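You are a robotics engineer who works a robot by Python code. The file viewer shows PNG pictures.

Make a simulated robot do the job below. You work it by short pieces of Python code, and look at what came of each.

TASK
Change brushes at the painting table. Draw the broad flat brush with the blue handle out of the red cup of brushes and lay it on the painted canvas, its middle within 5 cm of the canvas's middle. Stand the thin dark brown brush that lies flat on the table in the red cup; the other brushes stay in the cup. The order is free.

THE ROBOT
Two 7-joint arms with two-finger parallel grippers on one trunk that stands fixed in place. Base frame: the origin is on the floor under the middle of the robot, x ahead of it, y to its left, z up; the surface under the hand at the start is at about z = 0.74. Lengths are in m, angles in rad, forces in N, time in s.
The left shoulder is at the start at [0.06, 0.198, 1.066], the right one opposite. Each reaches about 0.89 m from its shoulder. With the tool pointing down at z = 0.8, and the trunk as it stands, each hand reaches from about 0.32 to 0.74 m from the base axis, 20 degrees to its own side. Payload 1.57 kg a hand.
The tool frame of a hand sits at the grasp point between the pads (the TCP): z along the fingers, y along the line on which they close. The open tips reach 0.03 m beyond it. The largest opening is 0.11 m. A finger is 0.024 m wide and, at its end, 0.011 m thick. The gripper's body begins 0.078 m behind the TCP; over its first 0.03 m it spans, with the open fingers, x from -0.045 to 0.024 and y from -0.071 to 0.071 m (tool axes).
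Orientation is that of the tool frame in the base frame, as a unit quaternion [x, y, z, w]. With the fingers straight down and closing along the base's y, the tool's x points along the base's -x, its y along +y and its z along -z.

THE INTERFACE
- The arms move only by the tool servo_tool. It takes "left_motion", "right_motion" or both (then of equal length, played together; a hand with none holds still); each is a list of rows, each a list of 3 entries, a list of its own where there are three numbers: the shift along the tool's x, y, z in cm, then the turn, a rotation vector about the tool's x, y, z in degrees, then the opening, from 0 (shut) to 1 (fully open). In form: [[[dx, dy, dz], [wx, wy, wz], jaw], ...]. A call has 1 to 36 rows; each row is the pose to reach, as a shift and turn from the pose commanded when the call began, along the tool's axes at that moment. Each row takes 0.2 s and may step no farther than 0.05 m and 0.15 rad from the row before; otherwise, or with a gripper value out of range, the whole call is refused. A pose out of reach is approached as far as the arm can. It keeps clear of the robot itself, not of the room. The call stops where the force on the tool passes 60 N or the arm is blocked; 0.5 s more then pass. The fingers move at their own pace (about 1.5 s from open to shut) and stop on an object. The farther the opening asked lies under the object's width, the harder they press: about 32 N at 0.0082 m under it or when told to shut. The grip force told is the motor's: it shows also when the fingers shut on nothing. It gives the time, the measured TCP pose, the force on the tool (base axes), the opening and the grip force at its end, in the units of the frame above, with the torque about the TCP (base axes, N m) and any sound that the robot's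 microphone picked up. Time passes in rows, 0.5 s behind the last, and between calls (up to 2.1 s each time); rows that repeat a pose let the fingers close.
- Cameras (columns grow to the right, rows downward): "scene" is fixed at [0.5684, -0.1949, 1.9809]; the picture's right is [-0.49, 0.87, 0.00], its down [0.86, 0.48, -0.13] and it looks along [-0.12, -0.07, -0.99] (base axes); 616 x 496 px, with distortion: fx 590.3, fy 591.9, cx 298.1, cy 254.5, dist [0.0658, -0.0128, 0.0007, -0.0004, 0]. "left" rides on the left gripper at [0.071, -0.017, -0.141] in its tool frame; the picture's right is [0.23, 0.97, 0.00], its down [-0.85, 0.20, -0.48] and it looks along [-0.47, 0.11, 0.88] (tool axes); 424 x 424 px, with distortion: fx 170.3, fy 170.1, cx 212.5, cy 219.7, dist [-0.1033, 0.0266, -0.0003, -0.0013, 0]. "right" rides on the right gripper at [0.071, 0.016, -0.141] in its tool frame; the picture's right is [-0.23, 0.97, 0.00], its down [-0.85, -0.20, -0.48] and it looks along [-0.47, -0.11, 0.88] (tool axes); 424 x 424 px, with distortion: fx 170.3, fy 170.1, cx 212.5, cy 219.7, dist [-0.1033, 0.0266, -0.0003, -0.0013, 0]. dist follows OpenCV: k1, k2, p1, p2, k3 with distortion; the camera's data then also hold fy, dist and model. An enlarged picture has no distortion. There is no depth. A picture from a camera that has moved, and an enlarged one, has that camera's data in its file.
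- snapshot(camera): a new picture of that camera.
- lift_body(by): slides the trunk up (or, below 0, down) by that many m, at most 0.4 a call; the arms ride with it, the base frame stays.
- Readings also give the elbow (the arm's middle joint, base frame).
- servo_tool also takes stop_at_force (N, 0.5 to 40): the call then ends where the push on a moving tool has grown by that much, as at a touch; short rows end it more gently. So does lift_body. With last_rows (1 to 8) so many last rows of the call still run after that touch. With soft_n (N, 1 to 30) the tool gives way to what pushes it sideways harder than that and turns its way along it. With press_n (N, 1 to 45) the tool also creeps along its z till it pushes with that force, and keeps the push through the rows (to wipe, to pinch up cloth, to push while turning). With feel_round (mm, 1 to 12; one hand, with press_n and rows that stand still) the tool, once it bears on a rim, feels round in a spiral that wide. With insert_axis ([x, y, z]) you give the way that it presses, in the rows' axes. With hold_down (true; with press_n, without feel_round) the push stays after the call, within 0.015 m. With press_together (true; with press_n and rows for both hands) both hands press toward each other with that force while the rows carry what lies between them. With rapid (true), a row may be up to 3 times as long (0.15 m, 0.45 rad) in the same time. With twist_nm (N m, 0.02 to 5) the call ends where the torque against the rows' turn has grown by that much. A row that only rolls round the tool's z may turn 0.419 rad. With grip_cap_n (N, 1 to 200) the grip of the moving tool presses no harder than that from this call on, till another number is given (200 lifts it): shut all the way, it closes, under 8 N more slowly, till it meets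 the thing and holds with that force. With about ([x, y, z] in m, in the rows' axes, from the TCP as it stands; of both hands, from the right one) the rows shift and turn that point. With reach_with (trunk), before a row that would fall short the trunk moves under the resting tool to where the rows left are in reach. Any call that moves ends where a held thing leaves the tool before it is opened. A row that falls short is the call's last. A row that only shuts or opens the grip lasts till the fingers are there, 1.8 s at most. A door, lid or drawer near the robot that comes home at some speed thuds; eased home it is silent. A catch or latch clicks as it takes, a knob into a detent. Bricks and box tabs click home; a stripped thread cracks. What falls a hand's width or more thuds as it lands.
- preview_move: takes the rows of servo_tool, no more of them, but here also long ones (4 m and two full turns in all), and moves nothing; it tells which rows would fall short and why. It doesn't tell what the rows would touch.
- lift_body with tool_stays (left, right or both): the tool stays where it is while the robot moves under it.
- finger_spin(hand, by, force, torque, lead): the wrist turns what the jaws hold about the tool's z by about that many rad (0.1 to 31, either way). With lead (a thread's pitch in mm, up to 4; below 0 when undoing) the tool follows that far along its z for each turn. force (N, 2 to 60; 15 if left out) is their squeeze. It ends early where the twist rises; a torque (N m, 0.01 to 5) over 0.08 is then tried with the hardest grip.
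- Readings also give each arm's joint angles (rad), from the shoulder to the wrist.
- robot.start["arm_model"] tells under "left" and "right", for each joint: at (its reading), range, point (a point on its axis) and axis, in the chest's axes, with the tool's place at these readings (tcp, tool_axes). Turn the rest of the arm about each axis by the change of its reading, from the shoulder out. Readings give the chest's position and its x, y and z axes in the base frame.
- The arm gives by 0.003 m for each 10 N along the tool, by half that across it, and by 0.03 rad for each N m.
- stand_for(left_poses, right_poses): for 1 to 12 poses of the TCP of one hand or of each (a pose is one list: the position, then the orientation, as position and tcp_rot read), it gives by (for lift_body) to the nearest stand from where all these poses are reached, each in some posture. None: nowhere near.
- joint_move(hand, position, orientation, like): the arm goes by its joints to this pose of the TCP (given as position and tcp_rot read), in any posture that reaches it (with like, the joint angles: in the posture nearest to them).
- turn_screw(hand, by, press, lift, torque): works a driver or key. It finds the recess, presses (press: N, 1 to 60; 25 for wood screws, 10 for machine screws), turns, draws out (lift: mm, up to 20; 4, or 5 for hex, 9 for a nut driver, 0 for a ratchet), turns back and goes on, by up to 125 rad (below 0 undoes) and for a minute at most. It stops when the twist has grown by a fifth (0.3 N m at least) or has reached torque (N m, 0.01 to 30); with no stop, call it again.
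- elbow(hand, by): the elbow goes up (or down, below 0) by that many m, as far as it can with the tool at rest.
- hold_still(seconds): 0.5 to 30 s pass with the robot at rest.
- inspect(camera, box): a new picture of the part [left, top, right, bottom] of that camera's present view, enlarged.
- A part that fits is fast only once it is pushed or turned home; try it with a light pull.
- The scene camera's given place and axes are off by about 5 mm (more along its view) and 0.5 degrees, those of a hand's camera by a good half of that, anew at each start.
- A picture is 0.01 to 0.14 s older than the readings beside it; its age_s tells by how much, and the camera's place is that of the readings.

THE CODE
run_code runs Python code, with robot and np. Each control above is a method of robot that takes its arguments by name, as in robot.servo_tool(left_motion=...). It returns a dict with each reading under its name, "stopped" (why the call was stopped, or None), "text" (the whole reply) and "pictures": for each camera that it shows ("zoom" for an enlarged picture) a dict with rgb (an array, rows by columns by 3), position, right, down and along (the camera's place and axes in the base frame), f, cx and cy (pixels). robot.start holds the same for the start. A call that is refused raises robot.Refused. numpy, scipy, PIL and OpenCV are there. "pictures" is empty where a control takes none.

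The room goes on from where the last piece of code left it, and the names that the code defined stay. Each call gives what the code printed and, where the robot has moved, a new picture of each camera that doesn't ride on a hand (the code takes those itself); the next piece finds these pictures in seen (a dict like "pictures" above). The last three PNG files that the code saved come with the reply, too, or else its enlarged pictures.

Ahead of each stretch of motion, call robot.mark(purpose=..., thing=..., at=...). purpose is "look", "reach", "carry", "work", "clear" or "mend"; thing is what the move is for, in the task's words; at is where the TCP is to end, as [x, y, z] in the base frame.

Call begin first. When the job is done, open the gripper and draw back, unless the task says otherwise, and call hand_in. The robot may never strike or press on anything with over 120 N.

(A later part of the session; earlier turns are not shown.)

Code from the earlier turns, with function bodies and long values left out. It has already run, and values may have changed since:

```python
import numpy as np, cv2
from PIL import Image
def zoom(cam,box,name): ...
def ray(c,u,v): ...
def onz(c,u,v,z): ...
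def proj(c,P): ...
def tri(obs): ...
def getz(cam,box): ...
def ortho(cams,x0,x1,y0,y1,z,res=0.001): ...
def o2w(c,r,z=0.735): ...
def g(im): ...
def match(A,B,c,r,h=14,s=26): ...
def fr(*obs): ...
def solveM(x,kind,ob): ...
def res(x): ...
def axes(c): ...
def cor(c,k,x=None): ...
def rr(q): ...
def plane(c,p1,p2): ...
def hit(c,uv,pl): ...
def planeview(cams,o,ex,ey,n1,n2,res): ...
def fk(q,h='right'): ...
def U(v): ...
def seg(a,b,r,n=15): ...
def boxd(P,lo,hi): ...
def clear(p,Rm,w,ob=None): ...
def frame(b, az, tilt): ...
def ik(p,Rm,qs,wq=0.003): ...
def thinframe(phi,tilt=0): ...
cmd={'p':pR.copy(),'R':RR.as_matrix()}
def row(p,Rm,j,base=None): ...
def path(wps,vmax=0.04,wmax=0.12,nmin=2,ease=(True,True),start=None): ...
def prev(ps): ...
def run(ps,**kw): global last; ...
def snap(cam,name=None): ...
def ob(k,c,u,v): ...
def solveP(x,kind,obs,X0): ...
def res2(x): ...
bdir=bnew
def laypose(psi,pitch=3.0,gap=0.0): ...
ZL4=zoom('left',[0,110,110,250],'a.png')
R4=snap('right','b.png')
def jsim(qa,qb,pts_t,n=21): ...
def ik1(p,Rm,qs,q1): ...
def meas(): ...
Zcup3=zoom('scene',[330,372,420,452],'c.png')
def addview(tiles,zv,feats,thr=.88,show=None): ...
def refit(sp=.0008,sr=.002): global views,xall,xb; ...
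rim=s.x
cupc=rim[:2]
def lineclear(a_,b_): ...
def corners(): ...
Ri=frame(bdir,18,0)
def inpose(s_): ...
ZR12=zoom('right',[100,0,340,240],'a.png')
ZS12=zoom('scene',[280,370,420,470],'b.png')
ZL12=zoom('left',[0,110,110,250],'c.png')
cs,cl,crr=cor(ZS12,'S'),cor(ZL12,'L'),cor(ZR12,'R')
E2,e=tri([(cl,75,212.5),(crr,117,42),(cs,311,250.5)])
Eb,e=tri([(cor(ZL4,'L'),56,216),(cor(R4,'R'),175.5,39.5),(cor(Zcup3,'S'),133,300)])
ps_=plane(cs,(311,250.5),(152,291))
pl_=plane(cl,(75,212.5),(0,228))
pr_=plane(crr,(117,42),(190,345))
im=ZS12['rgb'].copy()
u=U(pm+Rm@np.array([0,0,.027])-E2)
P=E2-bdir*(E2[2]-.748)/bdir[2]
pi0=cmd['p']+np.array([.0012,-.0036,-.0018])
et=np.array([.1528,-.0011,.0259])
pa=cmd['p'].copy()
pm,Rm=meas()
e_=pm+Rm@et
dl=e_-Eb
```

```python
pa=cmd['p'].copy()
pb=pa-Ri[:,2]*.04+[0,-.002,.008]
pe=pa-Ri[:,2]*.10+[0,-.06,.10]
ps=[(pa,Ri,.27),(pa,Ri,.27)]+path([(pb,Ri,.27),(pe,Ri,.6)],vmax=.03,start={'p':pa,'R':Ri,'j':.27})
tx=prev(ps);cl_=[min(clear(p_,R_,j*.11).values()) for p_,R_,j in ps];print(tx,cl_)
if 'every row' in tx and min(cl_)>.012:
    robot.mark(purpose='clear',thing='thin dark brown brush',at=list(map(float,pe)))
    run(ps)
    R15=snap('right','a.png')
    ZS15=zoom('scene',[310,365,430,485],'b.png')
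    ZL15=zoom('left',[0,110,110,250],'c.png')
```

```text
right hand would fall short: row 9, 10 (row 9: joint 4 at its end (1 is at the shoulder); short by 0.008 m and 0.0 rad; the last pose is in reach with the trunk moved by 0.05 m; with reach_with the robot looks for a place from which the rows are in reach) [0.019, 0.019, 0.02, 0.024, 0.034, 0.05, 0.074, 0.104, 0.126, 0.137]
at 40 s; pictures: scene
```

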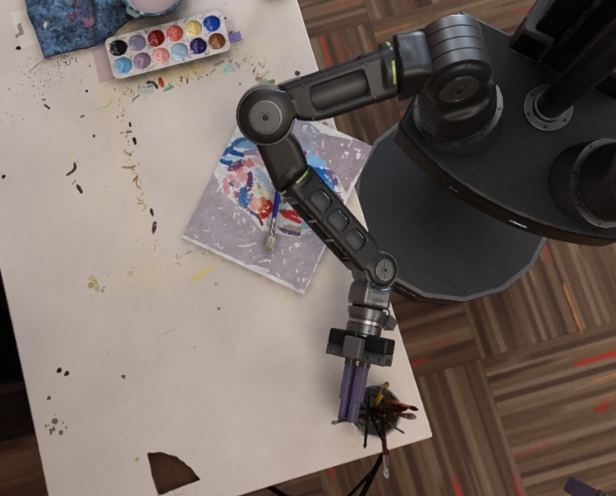

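```python
pb=pa-Ri[:,2]*.035+[0,-.002,.008]
pe=pa-Ri[:,2]*.06+[0,-.08,.10]
ps=[(pa,Ri,.27),(pa,Ri,.27)]+path([(pb,Ri,.27),(pe,Ri,.7)],vmax=.03,start={'p':pa,'R':Ri,'j':.27})
thin_ob=np.array([np.r_[e_+bdir*s_,.004] for s_ in np.linspace(0,.225,40)])
tx=prev(ps);cl_=[min(clear(p_,R_,j*.11).values()) for p_,R_,j in ps];cl2=[min(clear(p_,R_,j*.11,thin_ob).values()) for p_,R_,j in ps];print(tx,cl_,cl2)
if 'every row' in tx and min(cl_)>.012 and min(cl2)>.006:
    robot.mark(purpose='clear',thing='thin dark brown brush',at=list(map(float,pe)))
    run(ps)
    R15=snap('right','a.png')
    ZS15=zoom('scene',[310,365,430,485],'b.png')
    ZL15=zoom('left',[0,110,110,250],'c.png')
```

```text
every row is in reach [0.019, 0.019, 0.02, 0.024, 0.035, 0.053, 0.078, 0.107, 0.128, 0.139] [0.01, 0.01, 0.01, 0.022, 0.044, 0.06, 0.07, 0.077, 0.084, 0.089]
10 rows; err [-0.     -0.0001 -0.0004] [-0.0032  0.0002 -0.0012] stopped None
time: 42.8
right_position: [0.5683, -0.1638, 0.9907]
right_tcp_rot: [0.048, 0.725, 0.254, 0.638]
right_ft_force: [-0.4, -0.6, -0.7]
right_moment: [-0.01, 0.01, 0.05]
right_width: 0.0774
right_gripper_force: 0.1
right_joint angles: [1.312, 0.888, 1.148, 2.456, -0.431, -0.813, -0.517]
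right_elbow: [0.154, -0.4815, 1.1597]
right joints allow a turn about the tool's z of: [5.236, -3.142]
trunk travel left (down, up): [-0.514, 0.076]
chest position: [0.0027, -0.0003, 1.0669]
chest axes: [[1.0, 0.0, -0.0016], [0.0, 1.0, 0.0003], [0.0016, -0.0003, 1.0]]
b.png (616, 500) {'f': 2505.4, 'cx': 4.5, 'cy': -465.1}
c.png (424, 424) {'f': 466.8, 'cx': 669.0, 'cy': 331.6}
at 43 s; pictures: scene, a.png, b.png, c.png
```

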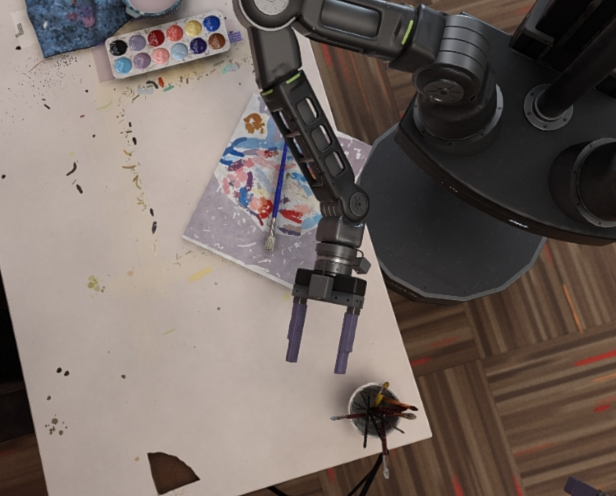

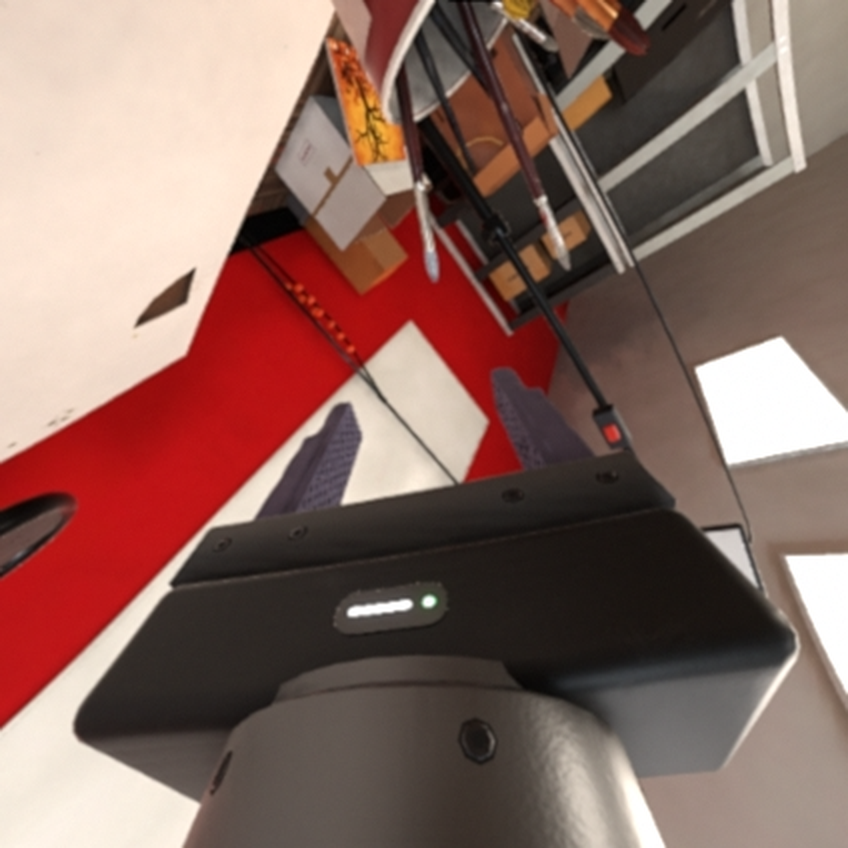

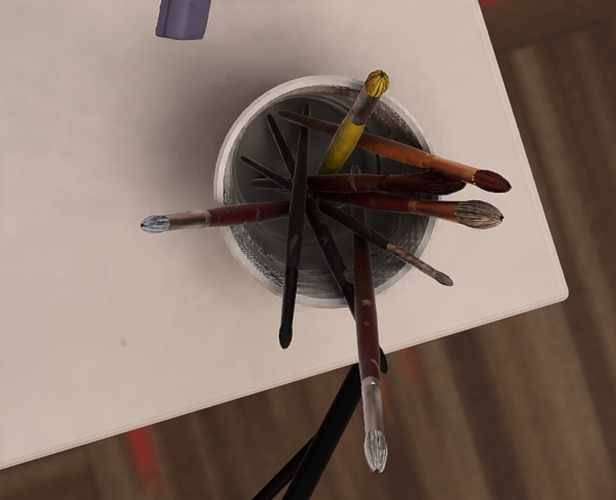

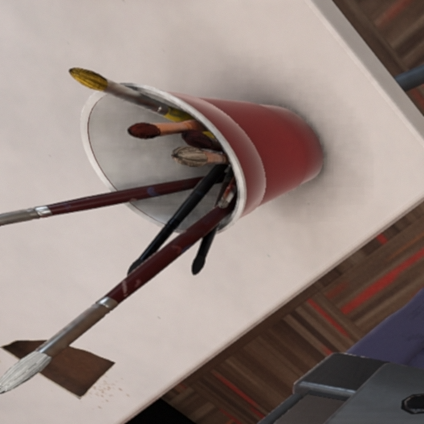

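```python
cs=cor(ZS15,'S');cr_=cor(R15,'R')
Ft,e=tri([(cs,208,217),(cor(ZL15,'L'),49,210),(cr_,210,89.5)]);Tt,e2=tri([(cs,143,226),(cr_,217,140)])
u=U(Tt-Ft);print(Ft,e,Tt,e2,'tilt',np.degrees(np.arccos(u[2])),'end',Ft-u*.164)
Zc=zoom('scene',[165,85,385,305],'a.png')
```

```text
[ 0.6478 -0.0613  0.8886] [0.0001, 0.001, 0.0011] [ 0.6594 -0.0891  0.9412] [0.0, 0.0] tilt 29.798996682976 end [0.6164 0.0139 0.7463]
a.png (616, 500) {'f': 1351.8, 'cx': 360.4, 'cy': 385.1}
at 43 s; pictures: a.png
```

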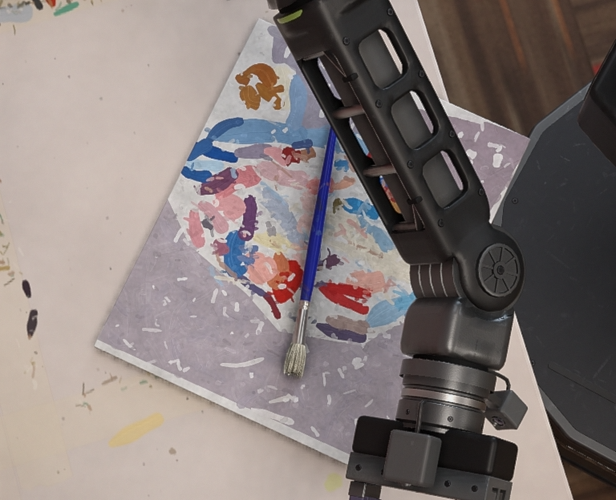

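Request:
hand_in()

```text
Handed in.
```

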